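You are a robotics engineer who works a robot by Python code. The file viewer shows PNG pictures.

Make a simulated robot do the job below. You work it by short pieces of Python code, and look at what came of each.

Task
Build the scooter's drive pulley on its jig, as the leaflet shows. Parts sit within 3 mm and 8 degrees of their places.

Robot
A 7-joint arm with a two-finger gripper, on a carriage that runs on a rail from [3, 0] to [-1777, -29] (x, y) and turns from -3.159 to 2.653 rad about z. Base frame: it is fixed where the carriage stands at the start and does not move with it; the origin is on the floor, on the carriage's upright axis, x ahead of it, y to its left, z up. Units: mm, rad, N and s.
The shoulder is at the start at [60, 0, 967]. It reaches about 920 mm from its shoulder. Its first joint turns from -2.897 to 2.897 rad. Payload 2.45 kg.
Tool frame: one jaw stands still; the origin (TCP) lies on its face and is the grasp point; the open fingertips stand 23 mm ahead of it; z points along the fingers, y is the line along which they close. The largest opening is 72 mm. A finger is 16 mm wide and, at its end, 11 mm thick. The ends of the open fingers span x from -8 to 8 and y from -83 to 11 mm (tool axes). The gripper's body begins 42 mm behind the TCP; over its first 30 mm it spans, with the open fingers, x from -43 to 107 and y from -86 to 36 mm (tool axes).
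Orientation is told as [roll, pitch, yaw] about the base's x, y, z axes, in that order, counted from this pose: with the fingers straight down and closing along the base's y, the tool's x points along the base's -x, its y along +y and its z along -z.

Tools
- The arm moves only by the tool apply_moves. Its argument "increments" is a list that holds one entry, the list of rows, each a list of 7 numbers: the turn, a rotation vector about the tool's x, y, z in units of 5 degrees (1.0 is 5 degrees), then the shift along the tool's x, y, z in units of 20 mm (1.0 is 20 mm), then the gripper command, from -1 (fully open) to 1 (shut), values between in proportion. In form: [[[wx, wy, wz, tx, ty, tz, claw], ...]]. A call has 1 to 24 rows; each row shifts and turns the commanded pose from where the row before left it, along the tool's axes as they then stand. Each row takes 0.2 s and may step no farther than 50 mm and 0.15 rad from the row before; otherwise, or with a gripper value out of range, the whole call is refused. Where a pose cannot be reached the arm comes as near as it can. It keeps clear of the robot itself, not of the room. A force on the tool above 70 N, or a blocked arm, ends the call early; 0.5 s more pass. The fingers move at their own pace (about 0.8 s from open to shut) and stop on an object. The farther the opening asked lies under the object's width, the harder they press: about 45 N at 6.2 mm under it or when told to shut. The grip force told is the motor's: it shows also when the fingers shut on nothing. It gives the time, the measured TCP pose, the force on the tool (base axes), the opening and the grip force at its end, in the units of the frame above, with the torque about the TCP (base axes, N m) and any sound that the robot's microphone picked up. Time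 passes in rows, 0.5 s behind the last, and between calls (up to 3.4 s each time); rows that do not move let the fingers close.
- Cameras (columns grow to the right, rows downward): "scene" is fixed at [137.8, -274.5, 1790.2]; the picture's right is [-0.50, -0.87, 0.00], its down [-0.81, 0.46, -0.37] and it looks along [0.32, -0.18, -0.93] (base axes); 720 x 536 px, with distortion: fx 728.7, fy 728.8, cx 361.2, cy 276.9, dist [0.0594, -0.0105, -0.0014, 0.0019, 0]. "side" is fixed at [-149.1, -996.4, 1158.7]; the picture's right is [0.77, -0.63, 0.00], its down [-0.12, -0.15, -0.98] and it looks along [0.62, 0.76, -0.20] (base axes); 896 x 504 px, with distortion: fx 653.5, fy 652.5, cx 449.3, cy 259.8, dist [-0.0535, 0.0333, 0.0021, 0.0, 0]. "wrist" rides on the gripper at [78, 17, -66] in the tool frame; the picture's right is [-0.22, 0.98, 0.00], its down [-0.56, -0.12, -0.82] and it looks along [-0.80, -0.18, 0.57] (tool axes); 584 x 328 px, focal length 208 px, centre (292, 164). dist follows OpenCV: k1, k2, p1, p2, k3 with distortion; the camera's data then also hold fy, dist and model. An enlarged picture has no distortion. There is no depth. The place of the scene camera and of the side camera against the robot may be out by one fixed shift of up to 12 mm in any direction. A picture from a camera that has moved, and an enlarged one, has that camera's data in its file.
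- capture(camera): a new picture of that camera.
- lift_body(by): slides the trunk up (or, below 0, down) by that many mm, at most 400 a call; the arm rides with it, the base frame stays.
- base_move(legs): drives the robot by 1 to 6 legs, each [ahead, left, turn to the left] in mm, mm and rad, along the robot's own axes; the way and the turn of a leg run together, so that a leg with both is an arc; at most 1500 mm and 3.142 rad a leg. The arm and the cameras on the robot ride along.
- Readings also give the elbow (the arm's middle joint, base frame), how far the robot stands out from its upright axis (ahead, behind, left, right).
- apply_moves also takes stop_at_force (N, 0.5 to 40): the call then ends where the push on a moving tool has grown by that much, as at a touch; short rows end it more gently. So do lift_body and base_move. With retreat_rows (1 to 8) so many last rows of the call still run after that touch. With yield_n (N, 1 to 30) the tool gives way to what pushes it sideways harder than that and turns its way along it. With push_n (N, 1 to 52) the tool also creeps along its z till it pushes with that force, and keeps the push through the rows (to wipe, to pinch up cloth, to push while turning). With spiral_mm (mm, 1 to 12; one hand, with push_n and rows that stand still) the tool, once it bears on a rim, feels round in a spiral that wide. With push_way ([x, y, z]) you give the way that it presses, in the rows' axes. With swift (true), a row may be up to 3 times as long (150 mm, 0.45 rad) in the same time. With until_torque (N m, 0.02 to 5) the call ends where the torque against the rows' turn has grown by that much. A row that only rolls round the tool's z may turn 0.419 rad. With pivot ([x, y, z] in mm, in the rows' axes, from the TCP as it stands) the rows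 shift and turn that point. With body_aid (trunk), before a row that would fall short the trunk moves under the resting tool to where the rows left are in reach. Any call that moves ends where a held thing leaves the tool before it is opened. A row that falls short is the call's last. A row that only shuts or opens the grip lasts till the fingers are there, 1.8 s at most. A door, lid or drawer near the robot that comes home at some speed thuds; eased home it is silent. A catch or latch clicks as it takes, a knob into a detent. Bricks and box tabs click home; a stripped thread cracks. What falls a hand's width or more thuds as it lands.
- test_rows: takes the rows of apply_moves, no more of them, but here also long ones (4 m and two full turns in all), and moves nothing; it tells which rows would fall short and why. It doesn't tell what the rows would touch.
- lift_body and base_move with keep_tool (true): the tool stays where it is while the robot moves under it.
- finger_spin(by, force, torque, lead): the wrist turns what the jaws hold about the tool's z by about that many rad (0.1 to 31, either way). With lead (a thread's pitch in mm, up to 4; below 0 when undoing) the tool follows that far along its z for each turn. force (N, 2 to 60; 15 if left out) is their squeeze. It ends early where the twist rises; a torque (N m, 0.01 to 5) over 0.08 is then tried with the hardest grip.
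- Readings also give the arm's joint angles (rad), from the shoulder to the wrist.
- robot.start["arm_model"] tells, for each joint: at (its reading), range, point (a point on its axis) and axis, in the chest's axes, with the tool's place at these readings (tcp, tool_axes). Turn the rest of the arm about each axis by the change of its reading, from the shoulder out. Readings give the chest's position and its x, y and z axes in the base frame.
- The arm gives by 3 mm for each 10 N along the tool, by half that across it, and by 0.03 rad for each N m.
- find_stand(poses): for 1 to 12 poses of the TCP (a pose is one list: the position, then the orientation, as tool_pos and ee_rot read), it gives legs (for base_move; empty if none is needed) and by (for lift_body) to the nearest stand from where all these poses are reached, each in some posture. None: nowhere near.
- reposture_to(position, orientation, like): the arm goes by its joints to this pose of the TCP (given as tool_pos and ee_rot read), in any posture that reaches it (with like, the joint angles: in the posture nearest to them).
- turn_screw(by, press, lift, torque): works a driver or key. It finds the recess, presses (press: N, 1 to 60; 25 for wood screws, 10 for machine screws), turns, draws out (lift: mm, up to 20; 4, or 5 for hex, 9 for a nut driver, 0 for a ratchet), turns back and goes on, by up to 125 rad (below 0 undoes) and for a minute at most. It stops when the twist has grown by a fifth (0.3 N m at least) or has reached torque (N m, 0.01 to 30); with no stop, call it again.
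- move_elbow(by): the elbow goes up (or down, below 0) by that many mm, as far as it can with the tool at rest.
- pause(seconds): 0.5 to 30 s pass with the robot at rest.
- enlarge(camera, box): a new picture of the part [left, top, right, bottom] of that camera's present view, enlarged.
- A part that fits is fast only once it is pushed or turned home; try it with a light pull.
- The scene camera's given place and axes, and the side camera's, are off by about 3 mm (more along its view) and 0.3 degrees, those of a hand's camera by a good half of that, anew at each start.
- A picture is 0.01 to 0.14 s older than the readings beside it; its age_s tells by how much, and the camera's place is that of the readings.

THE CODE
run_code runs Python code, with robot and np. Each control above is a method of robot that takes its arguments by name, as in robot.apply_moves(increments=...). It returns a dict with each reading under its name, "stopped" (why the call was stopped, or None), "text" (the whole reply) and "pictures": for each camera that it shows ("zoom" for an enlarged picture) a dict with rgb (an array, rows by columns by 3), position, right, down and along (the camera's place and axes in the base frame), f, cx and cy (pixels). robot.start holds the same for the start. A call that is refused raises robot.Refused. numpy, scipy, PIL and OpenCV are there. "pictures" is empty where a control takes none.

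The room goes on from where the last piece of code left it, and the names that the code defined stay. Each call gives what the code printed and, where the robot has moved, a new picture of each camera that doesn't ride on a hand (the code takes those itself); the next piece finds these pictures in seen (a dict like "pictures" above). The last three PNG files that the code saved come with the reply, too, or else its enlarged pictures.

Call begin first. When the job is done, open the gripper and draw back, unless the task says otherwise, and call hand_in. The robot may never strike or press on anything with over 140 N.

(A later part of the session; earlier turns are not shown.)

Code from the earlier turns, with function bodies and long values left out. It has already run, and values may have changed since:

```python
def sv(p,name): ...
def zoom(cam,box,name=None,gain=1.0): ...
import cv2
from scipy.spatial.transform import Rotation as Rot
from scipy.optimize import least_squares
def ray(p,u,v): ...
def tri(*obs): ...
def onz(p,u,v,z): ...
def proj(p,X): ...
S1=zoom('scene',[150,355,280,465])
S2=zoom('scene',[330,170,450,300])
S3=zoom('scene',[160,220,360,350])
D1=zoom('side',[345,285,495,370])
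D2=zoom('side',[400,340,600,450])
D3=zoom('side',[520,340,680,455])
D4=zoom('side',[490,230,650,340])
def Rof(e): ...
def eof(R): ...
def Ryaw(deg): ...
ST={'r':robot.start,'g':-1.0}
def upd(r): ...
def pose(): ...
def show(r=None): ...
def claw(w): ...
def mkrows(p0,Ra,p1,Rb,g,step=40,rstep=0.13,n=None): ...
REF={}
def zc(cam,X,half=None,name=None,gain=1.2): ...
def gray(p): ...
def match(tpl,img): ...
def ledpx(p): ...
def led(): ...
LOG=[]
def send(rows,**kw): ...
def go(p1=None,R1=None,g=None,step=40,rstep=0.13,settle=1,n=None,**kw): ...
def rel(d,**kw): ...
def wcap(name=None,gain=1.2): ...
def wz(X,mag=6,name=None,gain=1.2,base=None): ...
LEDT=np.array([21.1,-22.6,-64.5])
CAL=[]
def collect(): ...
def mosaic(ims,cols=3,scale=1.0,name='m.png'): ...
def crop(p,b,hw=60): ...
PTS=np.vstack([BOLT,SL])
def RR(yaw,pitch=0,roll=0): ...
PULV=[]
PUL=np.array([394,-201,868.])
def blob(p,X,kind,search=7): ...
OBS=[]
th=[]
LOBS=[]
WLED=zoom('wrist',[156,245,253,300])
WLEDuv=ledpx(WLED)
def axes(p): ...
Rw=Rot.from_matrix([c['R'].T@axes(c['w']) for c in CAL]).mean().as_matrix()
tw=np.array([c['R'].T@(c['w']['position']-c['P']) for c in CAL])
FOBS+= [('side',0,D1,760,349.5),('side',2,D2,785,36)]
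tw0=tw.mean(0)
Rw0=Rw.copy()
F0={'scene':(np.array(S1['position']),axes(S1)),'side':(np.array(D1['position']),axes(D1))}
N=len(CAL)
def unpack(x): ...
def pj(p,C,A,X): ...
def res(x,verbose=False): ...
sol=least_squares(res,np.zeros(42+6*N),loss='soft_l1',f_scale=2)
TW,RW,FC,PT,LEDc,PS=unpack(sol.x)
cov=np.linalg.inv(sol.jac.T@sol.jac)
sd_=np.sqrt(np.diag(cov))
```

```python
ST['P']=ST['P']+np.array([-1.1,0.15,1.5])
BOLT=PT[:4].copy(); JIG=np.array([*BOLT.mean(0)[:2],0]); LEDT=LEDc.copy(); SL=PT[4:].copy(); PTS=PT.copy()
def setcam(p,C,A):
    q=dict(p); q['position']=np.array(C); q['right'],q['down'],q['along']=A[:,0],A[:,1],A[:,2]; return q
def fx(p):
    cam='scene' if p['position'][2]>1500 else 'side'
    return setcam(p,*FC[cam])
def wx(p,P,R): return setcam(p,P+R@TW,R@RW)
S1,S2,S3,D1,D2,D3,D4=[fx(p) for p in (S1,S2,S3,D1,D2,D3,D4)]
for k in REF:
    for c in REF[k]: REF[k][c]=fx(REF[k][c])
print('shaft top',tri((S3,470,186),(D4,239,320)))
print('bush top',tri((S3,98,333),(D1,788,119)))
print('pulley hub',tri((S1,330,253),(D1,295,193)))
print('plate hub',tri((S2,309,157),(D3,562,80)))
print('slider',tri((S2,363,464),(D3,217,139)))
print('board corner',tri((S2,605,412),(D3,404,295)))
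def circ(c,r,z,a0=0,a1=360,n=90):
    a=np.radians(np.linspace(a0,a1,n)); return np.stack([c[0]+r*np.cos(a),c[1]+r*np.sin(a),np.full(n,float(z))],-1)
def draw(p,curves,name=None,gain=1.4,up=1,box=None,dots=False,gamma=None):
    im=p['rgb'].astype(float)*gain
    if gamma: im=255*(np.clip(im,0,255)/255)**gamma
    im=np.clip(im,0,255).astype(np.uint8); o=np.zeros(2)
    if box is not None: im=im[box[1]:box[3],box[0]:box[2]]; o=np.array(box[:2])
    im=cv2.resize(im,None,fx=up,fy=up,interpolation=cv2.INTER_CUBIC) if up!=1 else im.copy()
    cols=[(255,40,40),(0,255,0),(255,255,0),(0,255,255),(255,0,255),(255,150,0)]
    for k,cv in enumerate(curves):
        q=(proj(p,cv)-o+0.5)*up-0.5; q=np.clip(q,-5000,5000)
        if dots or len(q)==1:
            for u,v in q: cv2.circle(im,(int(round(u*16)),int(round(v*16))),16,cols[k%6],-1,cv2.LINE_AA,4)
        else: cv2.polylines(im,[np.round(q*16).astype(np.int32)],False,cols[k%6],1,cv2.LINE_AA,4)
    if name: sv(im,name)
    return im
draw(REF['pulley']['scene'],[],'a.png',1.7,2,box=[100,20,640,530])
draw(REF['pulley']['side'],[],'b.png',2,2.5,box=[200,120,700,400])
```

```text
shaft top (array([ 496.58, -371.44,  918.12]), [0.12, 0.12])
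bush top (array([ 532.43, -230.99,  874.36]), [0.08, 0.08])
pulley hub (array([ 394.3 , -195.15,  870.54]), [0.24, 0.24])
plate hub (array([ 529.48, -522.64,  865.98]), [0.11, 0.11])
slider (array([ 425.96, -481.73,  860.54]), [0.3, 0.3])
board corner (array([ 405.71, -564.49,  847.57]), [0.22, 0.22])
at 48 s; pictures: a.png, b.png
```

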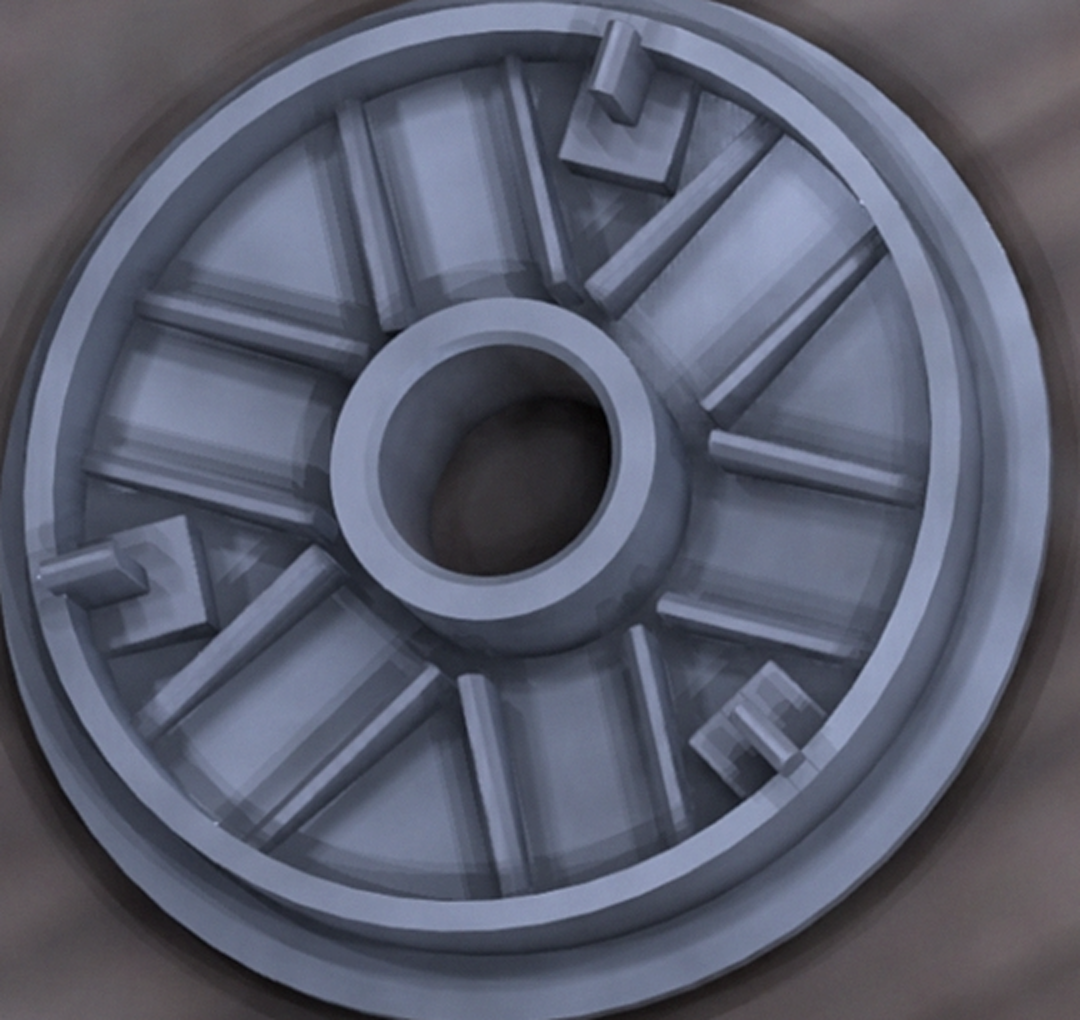

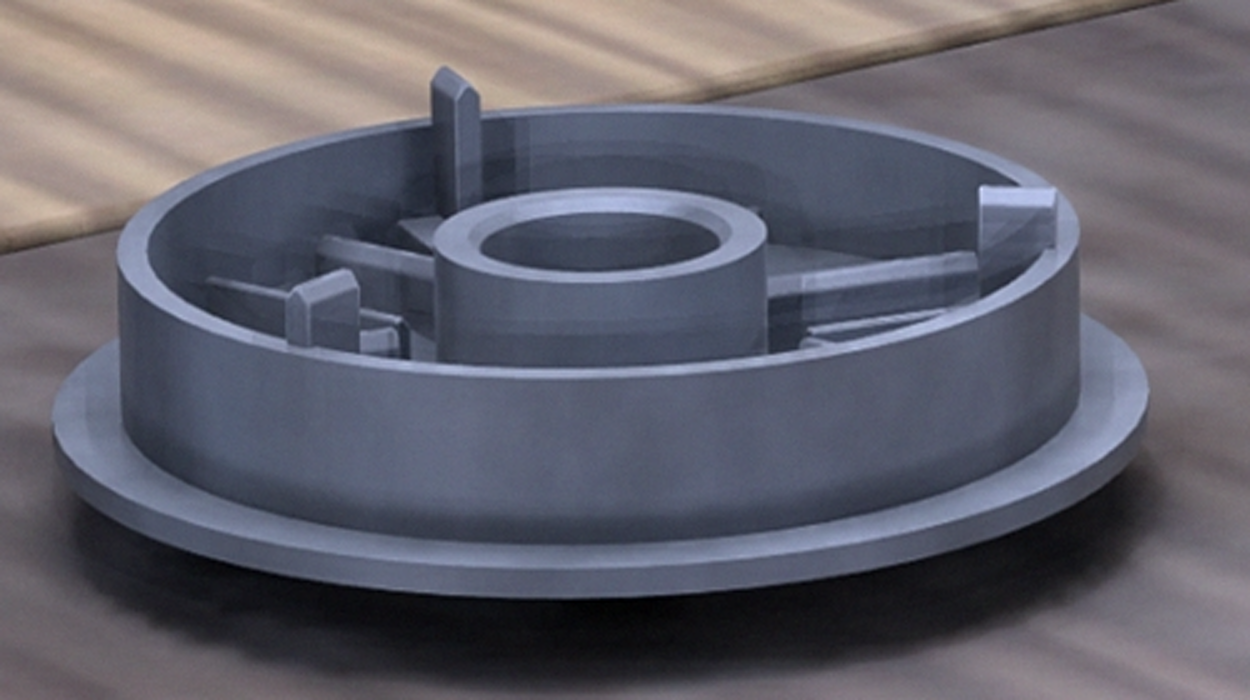

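```python
PS_,PD_=REF['pulley']['scene'],REF['pulley']['side']
def a_(x,y): return (PS_,100+(x+.5)/2-.5,20+(y+.5)/2-.5)
def b_(x,y): return (PD_,200+(x+.5)/2.5-.5,120+(y+.5)/2.5-.5)
def fitcirc(obs,x0):
    def f(x): return [np.linalg.norm(onz(p,u,v,x[2])[:2]-x[:2])-x[3] for p,u,v in obs]
    def f2(x):
        out=[]
        for p,u,v in obs:
            q=proj(p,circ(x[:2],x[3],x[2],n=721)); d=np.linalg.norm(q-[u,v],axis=1); k=d.argmin(); k=min(k,719)
            t=q[k+1]-q[k]; t/=np.linalg.norm(t); e=np.array([u,v])-q[k]; out.append((t[0]*e[1]-t[1]*e[0])*np.linalg.norm(x[:3]-p['position'])/p['f'])
        return out
    s=least_squares(f2,np.array(x0,float),diff_step=None); return s.x,np.abs(s.fun).max().round(2)
print('hub outer',fitcirc([a_(331,470),a_(655,450),a_(497,297),a_(490,619),b_(434,236),b_(766,234),b_(600,188),b_(600,282)],[394,-195,870,17]))
print('hub inner',fitcirc([a_(378,470),a_(612,450),a_(497,345),a_(490,577),b_(480,244),b_(720,240),b_(600,213),b_(600,272)],[394,-195,869,12]))
print('rim outer',fitcirc([a_(25,500),a_(960,440),a_(520,2),a_(480,929),b_(118,252),b_(1080,238),b_(620,104),b_(600,379)],[394,-195,870,50]))
print('rim inner',fitcirc([a_(54,500),a_(931,440),a_(520,31),a_(480,900),b_(148,250),b_(620,111),b_(600,369)],[394,-195,870,47]))
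print('flange',fitcirc([a_(1051,470),a_(800,936),b_(53,420),b_(1148,385),b_(600,571),a_(140,870)],[394,-195,852,57]))
print('rib A outer/inner',tri(a_(615,21),b_(1056,188)),tri(a_(595,88),b_(980,187)))
print('rib B outer/inner',tri(a_(38,578),b_(444,67)),tri(a_(108,551),b_(468,83)))
print('rib C outer/inner',tri(a_(790,765),b_(297,290)),tri(a_(738,708),b_(347,269)))
```

```text
hub outer (array([ 394.36, -195.  ,  870.48,   16.96]), np.float64(0.14))
hub inner (array([ 394.24, -194.99,  869.65,   12.2 ]), np.float64(0.47))
rim outer (array([ 394.44, -195.02,  870.36,   48.92]), np.float64(0.28))
rim inner (array([ 394.32, -194.97,  870.45,   45.83]), np.float64(0.28))
flange (array([ 393.78, -195.8 ,  853.21,   55.69]), np.float64(0.73))
rib A outer/inner (array([ 428.28, -227.04,  876.41]), [0.22, 0.22]) (array([ 422.66, -221.93,  876.43]), [0.06, 0.06])
rib B outer/inner (array([ 405.39, -149.36,  876.42]), [0.43, 0.43]) (array([ 403.94, -156.67,  876.56]), [0.1, 0.1])
rib C outer/inner (array([ 348.99, -208.13,  876.04]), [0.51, 0.51]) (array([ 356.57, -205.98,  876.34]), [0.2, 0.2])
at 48 s; pictures: none, as the robot has not moved
```

```python
PC=np.array([394.35,-195.0]); ZT=838.45
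def fitz(obs,c,z0=860):
    def f(x): return [np.linalg.norm(onz(p,u,v,x[0])[:2]-c)-x[1] for p,u,v in obs]
    s=least_squares(f,[z0,25]); return s.x,np.abs(s.fun).max()
inner=[a_(*q) for q in [(388,328),(563,287),(591,288),(706,403),(712,437),(660,605),(637,628),(470,677),(433,666),(313,548),(312,515),(362,352)]]
x,e=fitz(inner,PC); print('inner ends',x,e)
def loc(X,ang,c=PC):
    d=X[:2]-c; a=np.radians(ang); return np.array([d@[np.cos(a),np.sin(a)],d@[-np.sin(a),np.cos(a)],X[2]-ZT])
def nearch(X,a0=-13.6,c=PC):
    d=X[:2]-c; a=np.degrees(np.arctan2(d[1],d[0])); k=np.round((a-a0)/60); return a0+60*k,loc(X,a0+60*k,c)
for o in inner: print(nearch(onz(*o,x[0])))
for z in (858,861,864):
    print(z,[nearch(onz(*a_(*q),z))[1] for q in [(350,103),(511,58),(760,120),(85,466),(140,297),(138,712)]])
X,e=tri(a_(85,466),b_(322,237)); print('wall outer end',nearch(X),e)
X,e=tri(a_(138,712),b_(322,237)); print('wall outer end',nearch(X),e)
print('seat',[tri(a_(*q),b_(398,221)) for q in [(108,652),(217,626),(187,517)]])
draw(REF['bush']['scene'],[],'a.png',1.7,4,box=[270,180,450,360])
draw(REF['bush']['side'],[],'b.png',1.7,4,box=[350,150,550,350])
draw(REF['jig']['side'],[],'c.png',1.5,2,box=[250,0,650,420])
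```

```text
inner ends [860.18  21.38] 0.7060904529481604
(np.float64(-13.6), array([19.38,  9.33, 21.73]))
(np.float64(-13.6), array([18.36, -9.51, 21.73]))
(np.float64(-73.6), array([19.39,  8.89, 21.73]))
(np.float64(-73.6), array([19.41, -9.16, 21.73]))
(np.float64(-133.6), array([19.34,  8.89, 21.73]))
(np.float64(-133.6), array([19.31, -9.42, 21.73]))
(np.float64(-193.6), array([19.49,  9.16, 21.73]))
(np.float64(166.4), array([19.48, -8.78, 21.73]))
(np.float64(106.4), array([19.24,  8.8 , 21.73]))
(np.float64(106.4), array([19.59, -9.68, 21.73]))
(np.float64(46.4), array([19.38,  8.82, 21.73]))
(np.float64(46.4), array([19.67, -9.01, 21.73]))
858 [array([45.26,  8.49, 19.55]), array([45.14, -9.22, 19.55]), array([44.38,  9.86, 19.55]), array([45.11,  9.1 , 19.55]), array([45.25, -9.55, 19.55]), array([ 43.82, -10.81,  19.55])]
861 [array([44.35,  8.04, 22.55]), array([44.23, -9.62, 22.55]), array([44.22,  8.95, 22.55]), array([44.21,  9.52, 22.55]), array([44.35, -9.07, 22.55]), array([43.69, -9.9 , 22.55])]
864 [array([43.43,  7.58, 25.55]), array([ 43.31, -10.02,  25.55]), array([44.06,  8.04, 25.55]), array([43.3 ,  9.94, 25.55]), array([43.45, -8.59, 25.55]), array([43.56, -8.98, 25.55])]
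wall outer end (np.float64(46.4), array([39.88, 22.86, 23.05])) [13.59, 13.59]
wall outer end (np.float64(106.4), array([44.28, -9.36, 22.32])) [0.83, 0.83]
seat [(array([ 398.97, -150.28,  860.91]), [0.14, 0.14]), (array([ 393.41, -161.17,  864.69]), [1.16, 1.16]), (array([ 400.27, -160.73,  864.73]), [6.8, 6.8])]
at 48 s; pictures: a.png, b.png, c.png
```

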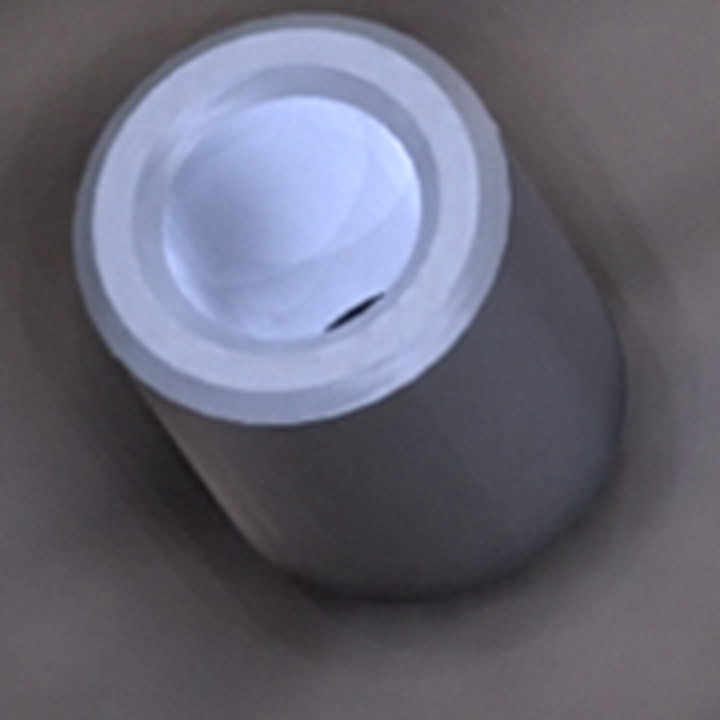

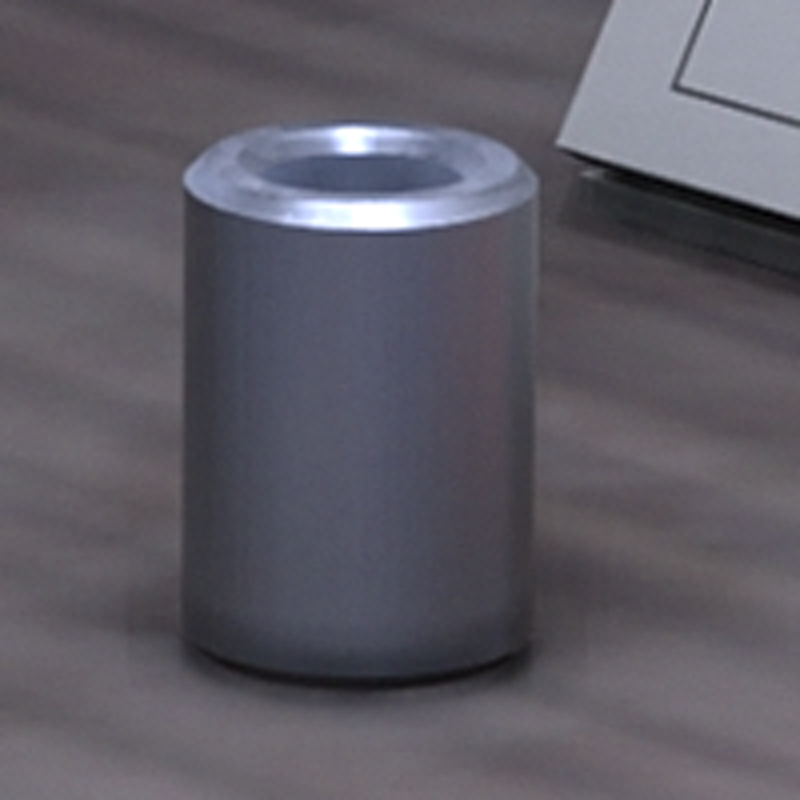

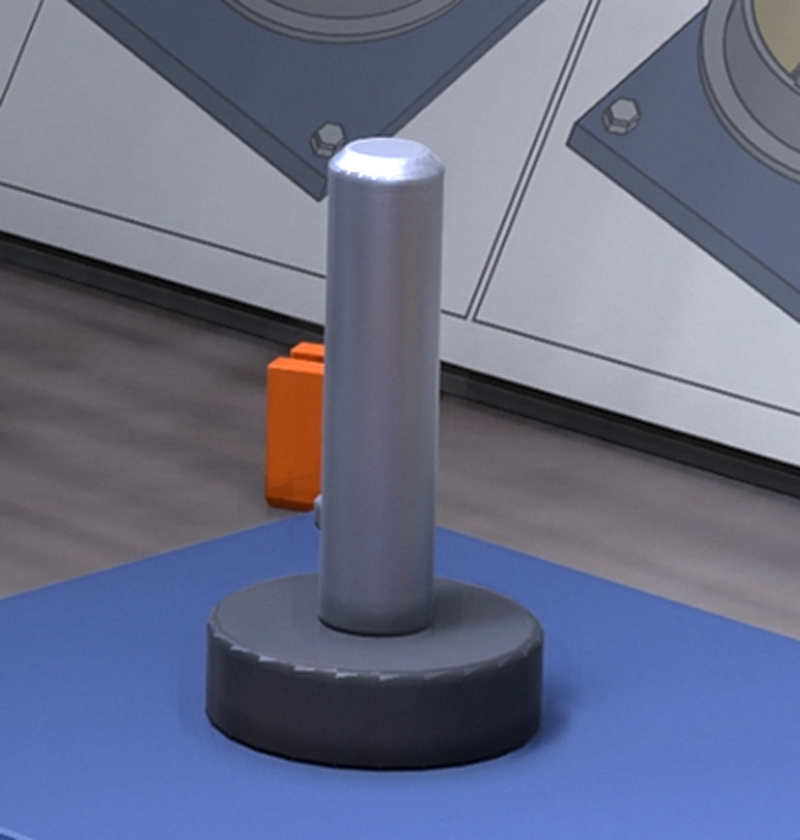

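```python
def mk(p,box,up): return lambda x,y:(p,box[0]+(x+.5)/up-.5,box[1]+(y+.5)/up-.5)
a=mk(REF['bush']['scene'],[270,180],4); b=mk(REF['bush']['side'],[350,150],4); c=mk(REF['jig']['side'],[250,0],2)
print('bush outer',fitcirc([a(73,230),a(511,205),a(300,13),a(280,424),b(183,183),b(539,183),b(360,231)],[532,-231,873,12]))
print('bush top',fitcirc([a(92,220),a(478,200),a(295,26),a(280,391),b(360,126),b(360,205)],[532,-231,874,10]))
print('bush in',fitcirc([a(164,225),a(421,210),a(300,95),a(285,340),b(360,153)],[532,-231,873,7]))
def onplane(o,X,nrm=None):
    p,u,v=o; C,d=ray(p,u,v); nrm=np.array([*(np.array(X[:2])-C[:2]),0]) if nrm is None else np.array(nrm)
    return C+d*((np.array(X)-C)@nrm)/(d@nrm)
for nm,q in dict(tl=(329,170),tr=(444,170),bl=(319,618),br=(433,618),cl=(207,630),cr=(543,630),top=(386,147),cb=(206,712)).items(): print(nm,onplane(c(*q),JIG),np.linalg.norm(onplane(c(*q),JIG)[:2]-JIG[:2]))
draw(REF['r1']['scene'],[],'a.png',1.3,2,box=[100,100,620,440])
draw(REF['r1']['side'],[],'b.png',1.3,2,box=[130,80,760,440])
def finger_curves(P,R,w=0):
    out=[]
    for y0,y1 in ((0,11),(-w,-w-11)):
        out.append(P+np.array([[-8,y0,-10],[-8,y0,23],[8,y0,23],[8,y0,-10],[8,y0,23],[8,y1,23],[8,y1,-10],[8,y1,23],[-8,y1,23],[-8,y1,-10],[-8,y1,23],[-8,y0,23]])@R.T)
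    return out
P,R=PS[-1]
pw=wx(wz(P+R@np.array([0,0,15]),5),P,R); pd=fx(zc('side',P+R@np.array([0,-36,15])))
mosaic([draw(pw,finger_curves(P,R,71.8),up=1.5),draw(pd,finger_curves(P,R,71.8),up=2,box=[220,130,680,380],gain=1.6)],1,1,'c.png')
```

```text
bush outer (array([ 532.72, -230.74,  873.51,   12.  ]), np.float64(0.01))
bush top (array([ 532.88, -230.71,  874.77,   10.59]), np.float64(0.11))
bush in (array([ 532.62, -230.78,  873.76,    7.09]), np.float64(0.06))
tl [ 492.18 -366.53  915.67] 6.769900107560294
tr [ 501.48 -376.21  916.13] 6.652481862538343
bl [ 492.24 -366.6   860.61] 6.672895644324092
br [ 501.58 -376.3   861.17] 6.7874789955184065
cl [ 483.07 -357.06  858.57] 19.914236876039414
cr [ 510.58 -385.66  860.22] 19.771956965866774
top [ 496.75 -371.28  918.69] 0.17976589127256926
cb [ 483.13 -357.13  848.33] 19.82573372186269
at 48 s; pictures: a.png, b.png, c.png
```

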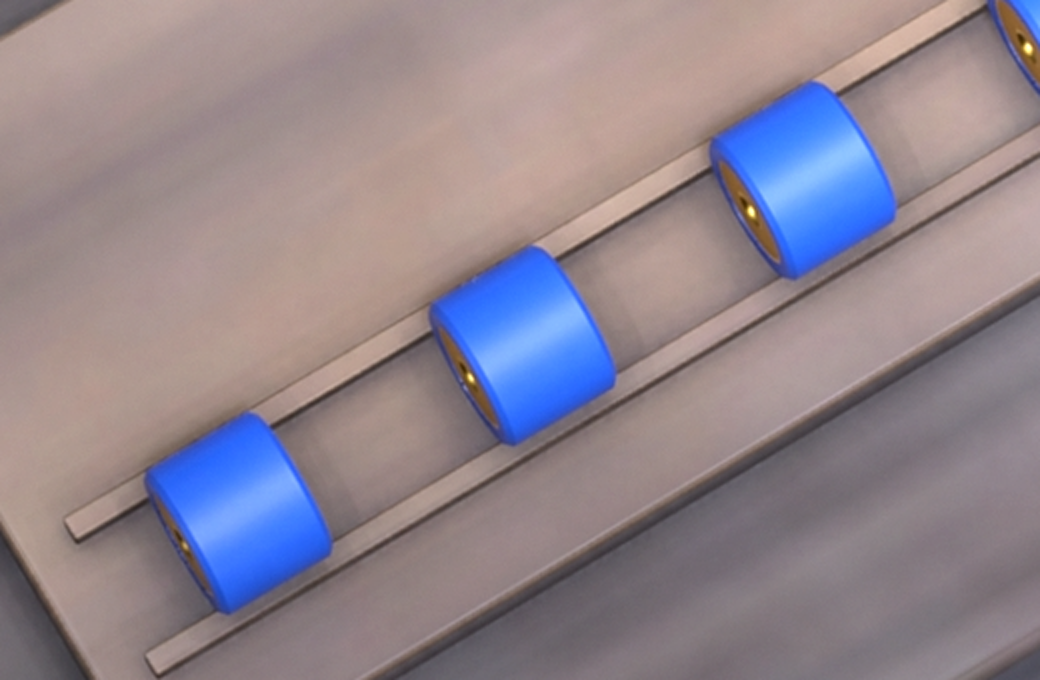

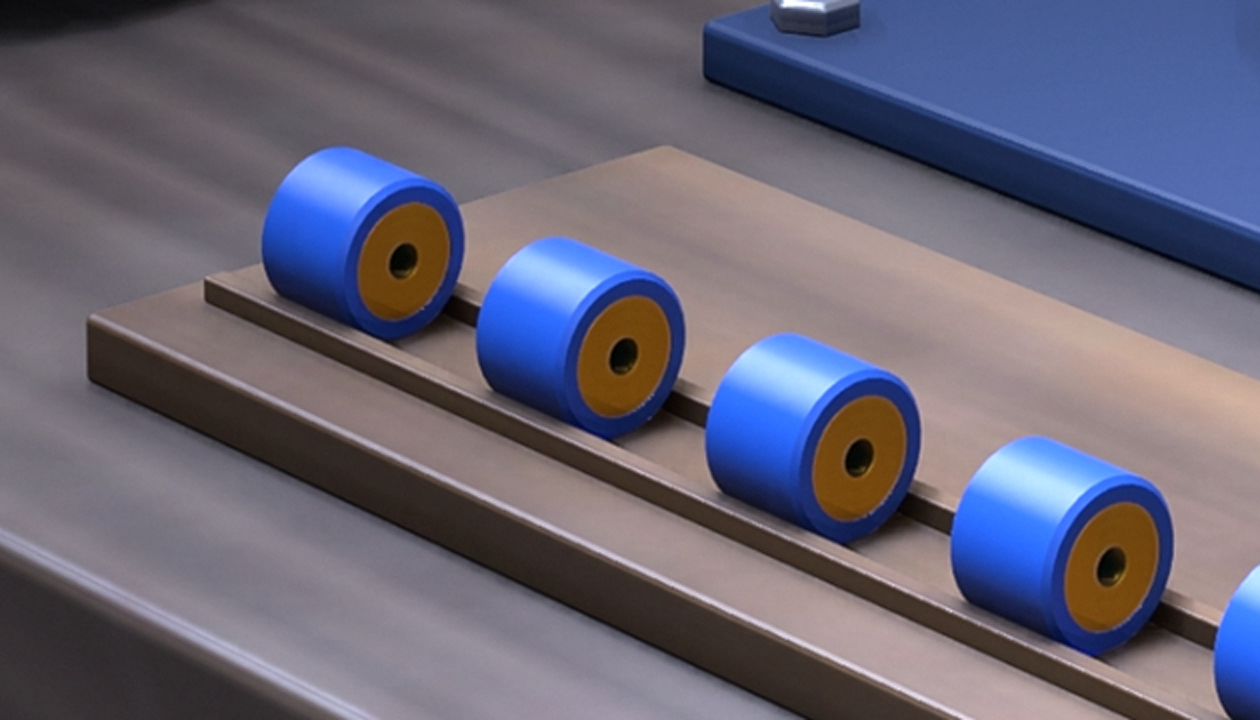

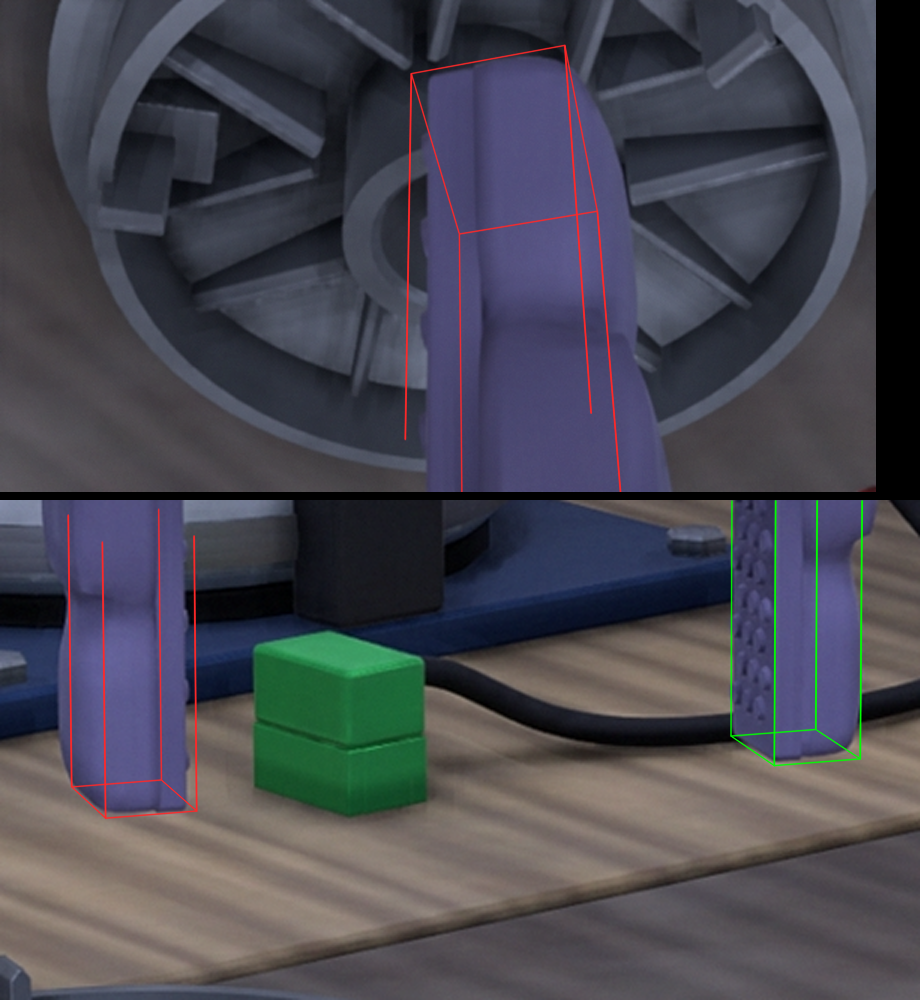

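```python
LM={j:(PTS[j].copy(),'bolt' if j<4 else 'sl') for j in range(7)}
def est(verbose=True,use=None):
    """fuse readings, wrist views of landmarks and the lamp in the fixed cameras"""
    Pr,Rr=pose(); w=wcap(); obs=[]; lo=[]
    for j,(X,kind) in LM.items():
        if use is not None and j not in use: continue
        if (X-w['position'])@w['along']<20 or np.linalg.norm(X-w['position'])>330: continue
        p=wz(X,base=w)
        if p is None: continue
        b=blob(wx(p,Pr,Rr),X,kind,search=4)
        if b: obs.append((j,X,kind,p,np.array(b[:2])))
    for cam in ('scene','side'):
        L=Pr+Rr@LEDT
        if (FC[cam][0]-L)@Rr[:,0]<0.12*np.linalg.norm(FC[cam][0]-L): continue
        p=fx(zc(cam,L)); l=ledpx(p)
        if l is not None and np.hypot(*(proj(p,L)[0]-l))<20: lo.append((cam,p,np.array(l)))
    def un(x): return Pr+x[:3],Rot.from_rotvec(x[3:]/1000).as_matrix()@Rr
    def f(x,det=None):
        P,R=un(x); r=[x[:3]/0.75,x[3:]/1.1,(P+R@tw0-w['position'])/0.75,1000*Rot.from_matrix(R@Rw0@axes(w).T).as_rotvec()/1.1]
        for j,X,kind,p,uv in obs:
            q,s=pj(p,P+R@TW,R@RW,X); r.append((q-uv)*s/(0.12 if kind=='bolt' else 0.35))
            if det is not None: det.append((j,((q-uv)*s).round(2).tolist()))
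        for cam,p,uv in lo:
            q,s=pj(p,*FC[cam],P+R@LEDT); r.append((q-uv)*s/0.15)
            if det is not None: det.append((cam,((q-uv)*s).round(2).tolist()))
        return np.concatenate(r)
    s=least_squares(f,np.zeros(6),loss='soft_l1',f_scale=2); P,R=un(s.x); det=[]; f(s.x,det)
    sg=np.sqrt(np.diag(np.linalg.inv(s.jac.T@s.jac)))
    if verbose: print('est',P,np.degrees(eof(R)),'sd',sg[:3],'true-cmd',P-ST['P'],det)
    ST['E']=(P,R); ST['w']=w
    return P,R
def wv(X,mag=4):
    P,R=ST['E']; return wx(wz(X,mag,base=ST['w']),P,R)
def fv(cam,X,half=None): return fx(zc(cam,X,half))
BUSH=np.array([532.7,-230.75])
go([365,-250,990],70); go([BUSH[0],BUSH[1]+12.5,990],0,g=claw(46)); go([BUSH[0],BUSH[1]+12.5,912],0,settle=2); show()
P,R=est()
cv=[circ(BUSH,12,873.3),circ(BUSH,12,839.7)]+finger_curves(P,R,ST['r']['gripper_width'])
draw(wv([*BUSH,870],3),cv,'a.png',up=1.5); draw(fv('side',[*BUSH,880]),cv,'b.png')
```

```text
t 51.9 pos [ 532.2 -219.3  911.6] rot [-0.23 -0.11  0.11] F [0.0, -0.2, -0.1] M [-0.04, -0.03, 0.0] w 45.4 gf 0.0 stop None
est [ 531.76 -219.36  911.96] [-0.21 -0.14  0.15] sd [0.12 0.11 0.16] true-cmd [-0.94 -1.11 -0.04] [(3, [0.16, -0.11]), (5, [-1.16, 0.42]), ('scene', [-0.2, 0.06]), ('side', [0.06, 0.22])]
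at 52 s; pictures: scene, side, a.png, b.png
```

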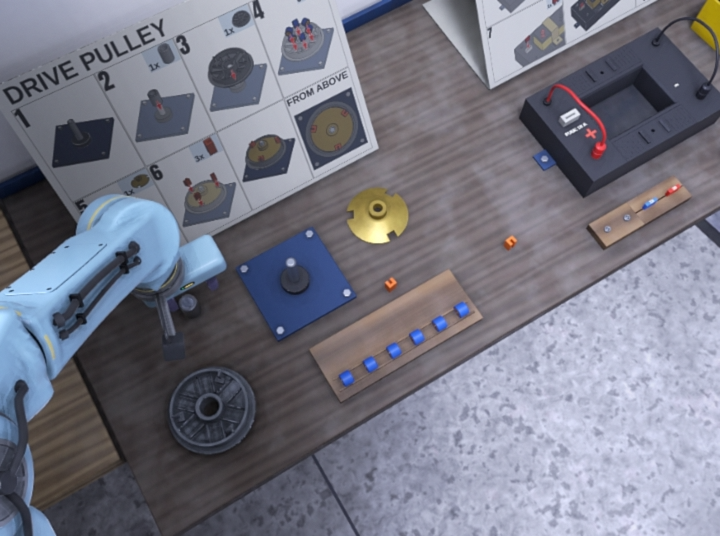

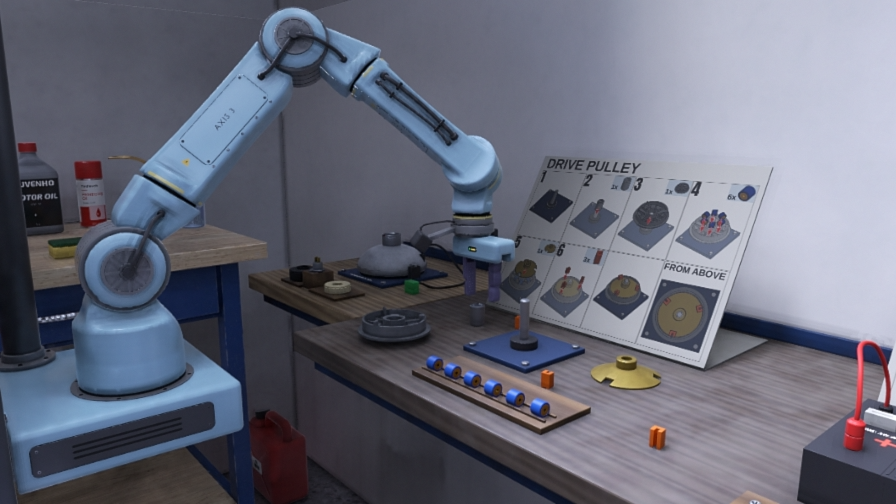

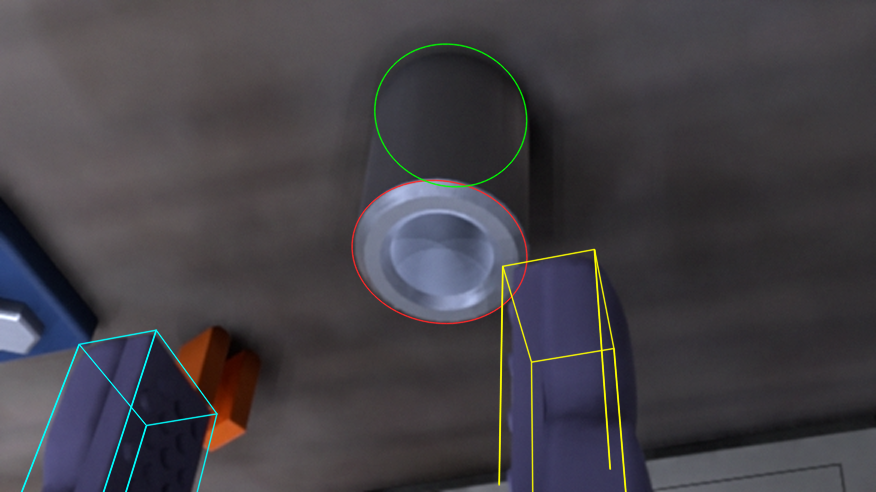

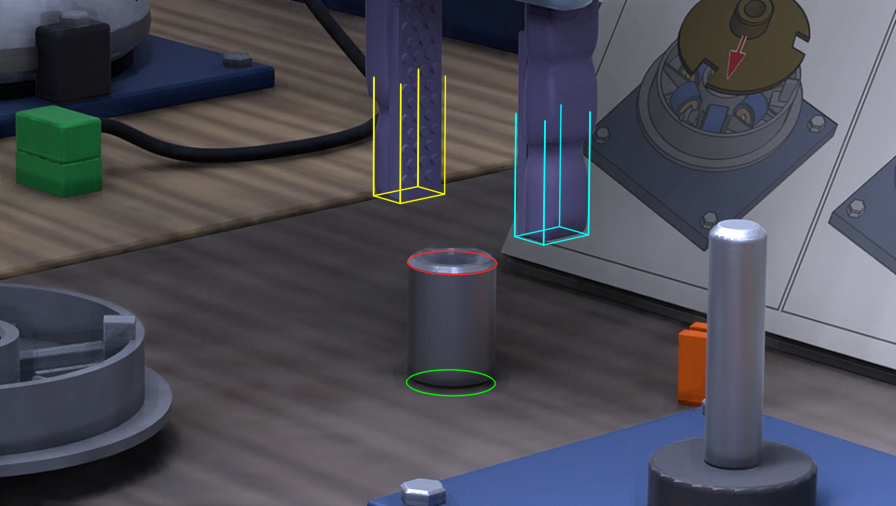

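```python
ZT=840.5
def corr(T,**kw):
    """move so that the true pose (last est) comes to T"""
    return rel(np.array(T,float)-ST['E'][0],**kw)
def grip(w,n=3):
    r=send([[0,0,0,0,0,0,claw(w)]]*n); return r
corr([BUSH[0],BUSH[1]+12.9,878],step=8,stop_at_force=8); show()
P,R=est()
grip(18.5,4); show()
P,R=est()
rel([0,0,25],step=10); show()
P,R=est()
c=P+R@np.array([0,-11.5,0]); 
cv=[circ(c,12,P[2]-4.7),circ(c,12,P[2]-36.3)]+finger_curves(P,R,ST['r']['gripper_width'])
draw(wv(c-[0,0,20],4),cv,'a.png',up=1.5); draw(fv('side',c-[0,0,20]),cv,'b.png')
```

```text
t 53.7 pos [ 534.5 -216.4  876.1] rot [-0.23 -0.11  0.11] F [-0.9, 0.2, 0.1] M [-0.03, -0.02, 0.01] w 45.4 gf 0.0 stop None
est [ 534.52 -216.9   877.22] [-0.19 -0.18  0.16] sd [0.16 0.14 0.17] true-cmd [ 0.88 -0.16 -0.82] [('scene', [-0.04, 0.04]), ('side', [0.01, 0.07])]
t 55.3 pos [ 535.1 -216.8  876.9] rot [-0.34 -0.29  0.23] F [0.7, 0.2, 2.7] M [-0.01, 0.01, 0.01] w 22.4 gf 29.4 stop None
est [ 534.67 -216.56  878.14] [-0.25 -0.3   0.2 ] sd [0.18 0.18 0.18] true-cmd [1.03 0.18 0.1 ] [(5, [1.83, -0.14]), ('scene', [-0.22, 0.0]), ('side', [0.07, 0.18])]
t 56.4 pos [ 534.6 -218.5  902.1] rot [-0.29 -0.29  0.17] F [-0.9, -0.1, -1.1] M [0.02, -0.02, 0.03] w 22.4 gf 29.0 stop None
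est [ 534.45 -217.63  902.13] [-0.24 -0.19  0.2 ] sd [0.13 0.11 0.21] true-cmd [ 0.81 -0.89 -0.91] [(3, [0.02, -0.22]), (5, [0.53, -0.4]), ('scene', [-0.12, 0.2]), ('side', [-0.02, 0.57])]
at 56 s; pictures: scene, side, a.png, b.png
```

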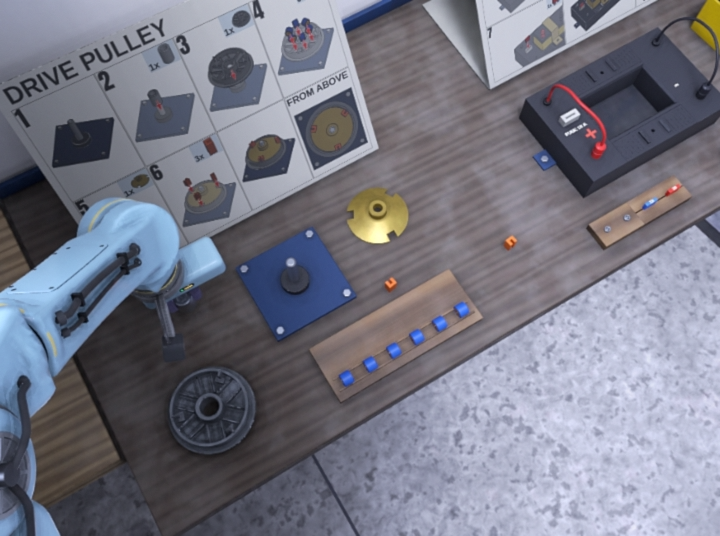

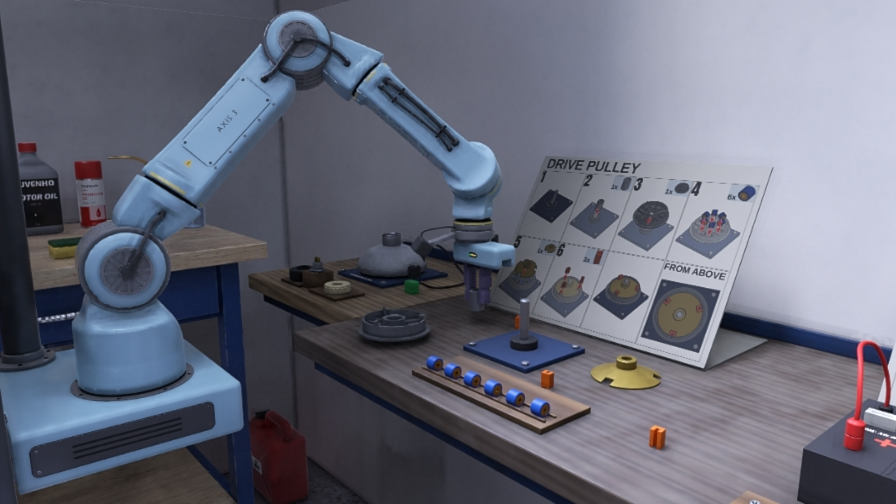

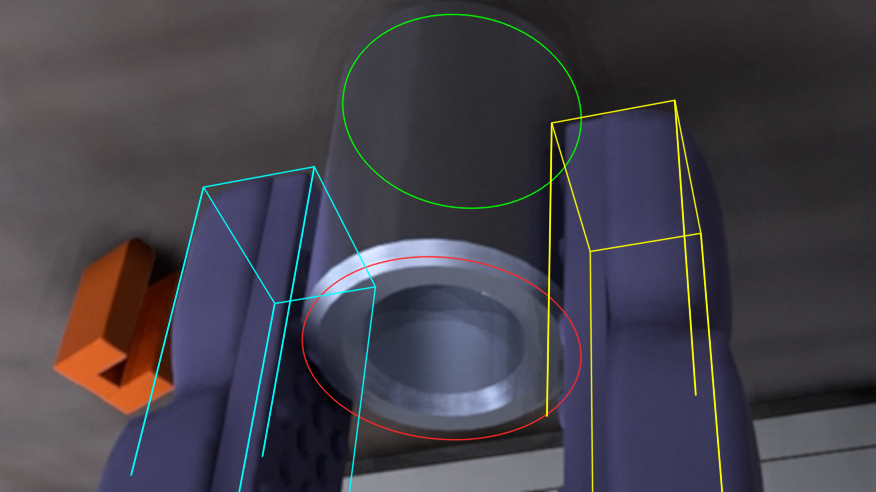

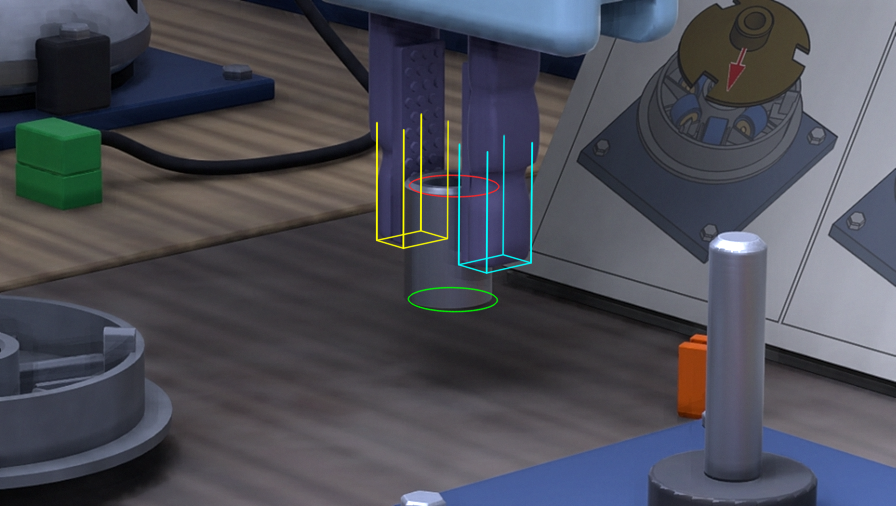

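```python
def est2(verbose=True): return est(verbose,use=[0,1,2,3])
def servo(T,off=(0,0,0),tol=0.35,tolz=0.8,n=6,gain=0.8,fn=None):
    """bring tool point off to T"""
    fn=fn or est2
    for i in range(n):
        P,R=fn(False); e=np.array(T,float)-(P+R@np.array(off,float))
        if np.linalg.norm(e[:2])<tol and abs(e[2])<tolz: break
        if i<n-1: rel(e*gain,settle=2)
    print('servo',i,'err',e,'rot',np.degrees(eof(R)),'true-cmd',P-ST['P'])
    return P,R
OFF=np.array([1.9,-11.4,37.6])
rel([0,0,75]); go([498.8,-360,975],0); rel([0,0,-12],step=6)
P,R=servo([*JIG[:2],922],OFF); est2()
c=P+R@OFF
cv=[circ(c,12,c[2]+1.3),circ(c,12,c[2]+32.7),circ(JIG,6.7,916),circ(JIG,6.7,860.5)]
draw(wv(c+[0,0,5],3),cv,'a.png',up=1.5); draw(fv('side',c),cv,'b.png')
```

```text
STOP: stopped in row 3: the held thing left the tool; the commanded pose is now the measured one
servo 5 err [ 0.38  0.51 -0.22] rot [-0.11 -0.16  0.16] true-cmd [-1.05  0.89 -0.16]
est [ 498.25 -360.45  959.81] [-0.11 -0.16  0.16] sd [0.12 0.09 0.14] true-cmd [-1.06  0.89 -0.16] [(2, [-0.0, -0.12]), (3, [-0.09, 0.02]), ('scene', [0.2, 0.07]), ('side', [0.01, 0.08])]
at 63 s; pictures: scene, side, a.png, b.png
```

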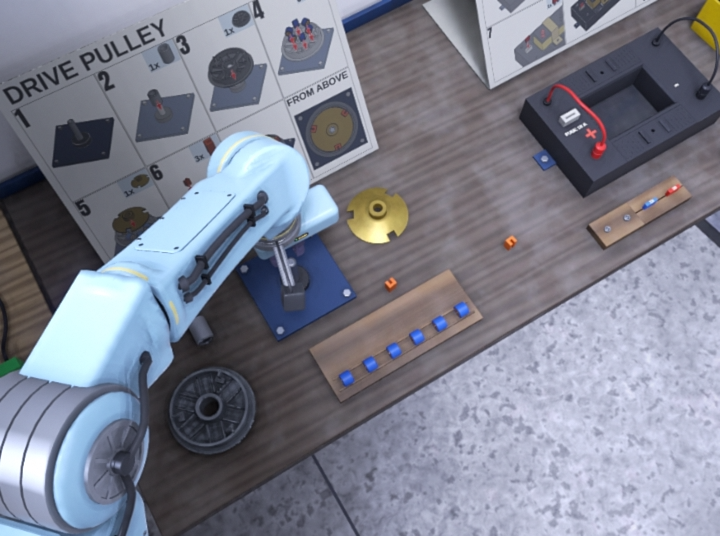

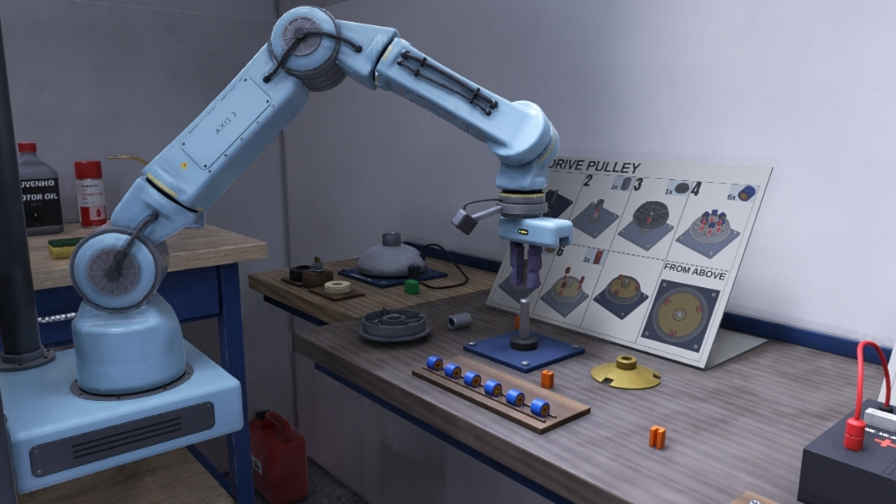

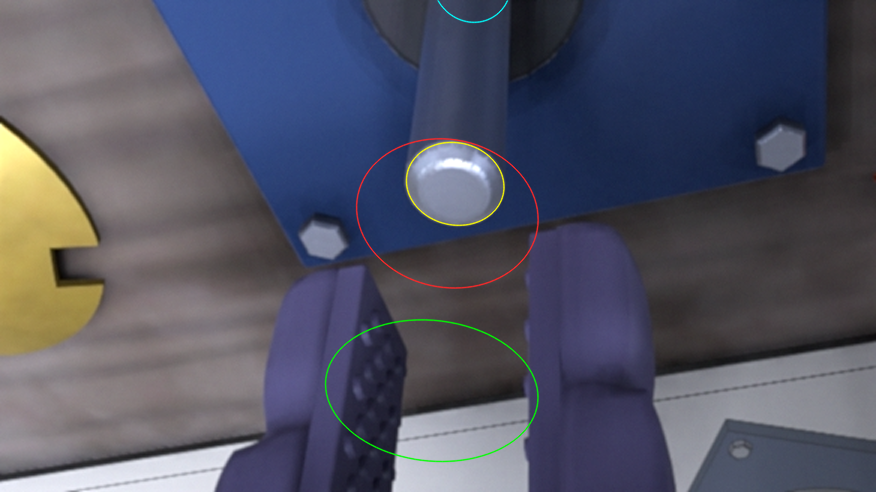

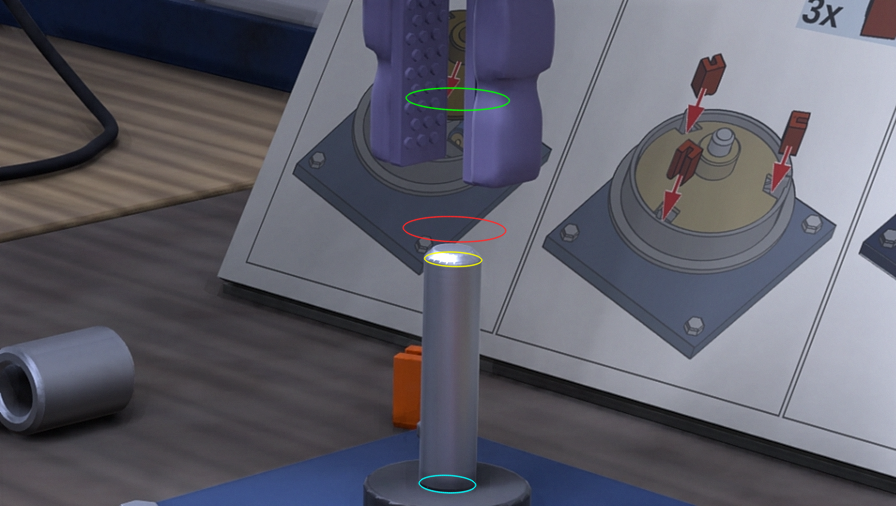

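```python
print(ST['r']['text'])
class Halt(Exception): pass
def send(rows,ok=False,**kw):
    r=None
    while rows:
        chunk=rows[:24]; rows=rows[24:]
        r=upd(robot.apply_moves(increments=[chunk],**kw))
        for w in chunk:
            ST['P']=ST['P']+ST['R']@(np.array(w[3:6])*20); ST['R']=ST['R']@Rot.from_rotvec(np.radians(5)*np.array(w[:3])).as_matrix()
        ST['g']=chunk[-1][6]
        extra=[k for k in r if k not in KEYS]
        if extra: print('EXTRA',{k:r[k] for k in extra})
        if r['stopped'] or any(k in kw for k in ('push_n','yield_n')):
            ST['P'],ST['R']=pose()
            if r['stopped']:
                print('STOP:',r['stopped']); show()
                if not ok: raise Halt(r['text'])
                break
    return r
KEYS=set(['stopped', 'text', 'clock', 'tool_pos', 'ee_rot', 'wrist_force', 'mean force', 'moment', 'gripper_width', 'grasp_force', 'joint angles', 'elbow', "joints allow a turn about the tool's z of", 'trunk travel left (down, up)', 'robot x, y, heading', 'stands out', 'chest position', 'chest axes', 'pictures'])
go([470,-420,1000],0,g=claw(46))
B0=[490,-235,852]
pa=fv('scene',B0); pb=fv('side',B0)
draw(pa,[],'a.png',1.6,2,box=[180,120,540,420]); draw(pb,[],'b.png',1.6,2,box=[270,130,630,380])
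```

```text
clock: 63.2
tool_pos: [497.6, -361.6, 960.1]
ee_rot: [-0.002, -0.004, 0.003]
wrist_force: [-0.3, 0.2, 0.3]
mean force: [-0.14, 0.1, 0.23]
moment: [-0.04, -0.01, 0.0]
gripper_width: 18.7
grasp_force: 0.0
joint angles: [0.407, 0.665, -0.456, 1.482, -0.03, 1.251, -1.279]
elbow: [305.5, -128.7, 1265.1]
joints allow a turn about the tool's z of: [5.76, -2.269]
trunk travel left (down, up): [-451.0, 139.0]
robot x, y, heading: [0.5, 1.5, -0.001]
stands out: [559.0, 1989.0, 218.0, 438.0]
chest position: [0.3, -0.8, 967.9]
chest axes: [[1.0, 0.0, 0.0], [0.0, 1.0, 0.0], [0.0, 0.0, 1.0]]
at 64 s; pictures: scene, side, a.png, b.png
```

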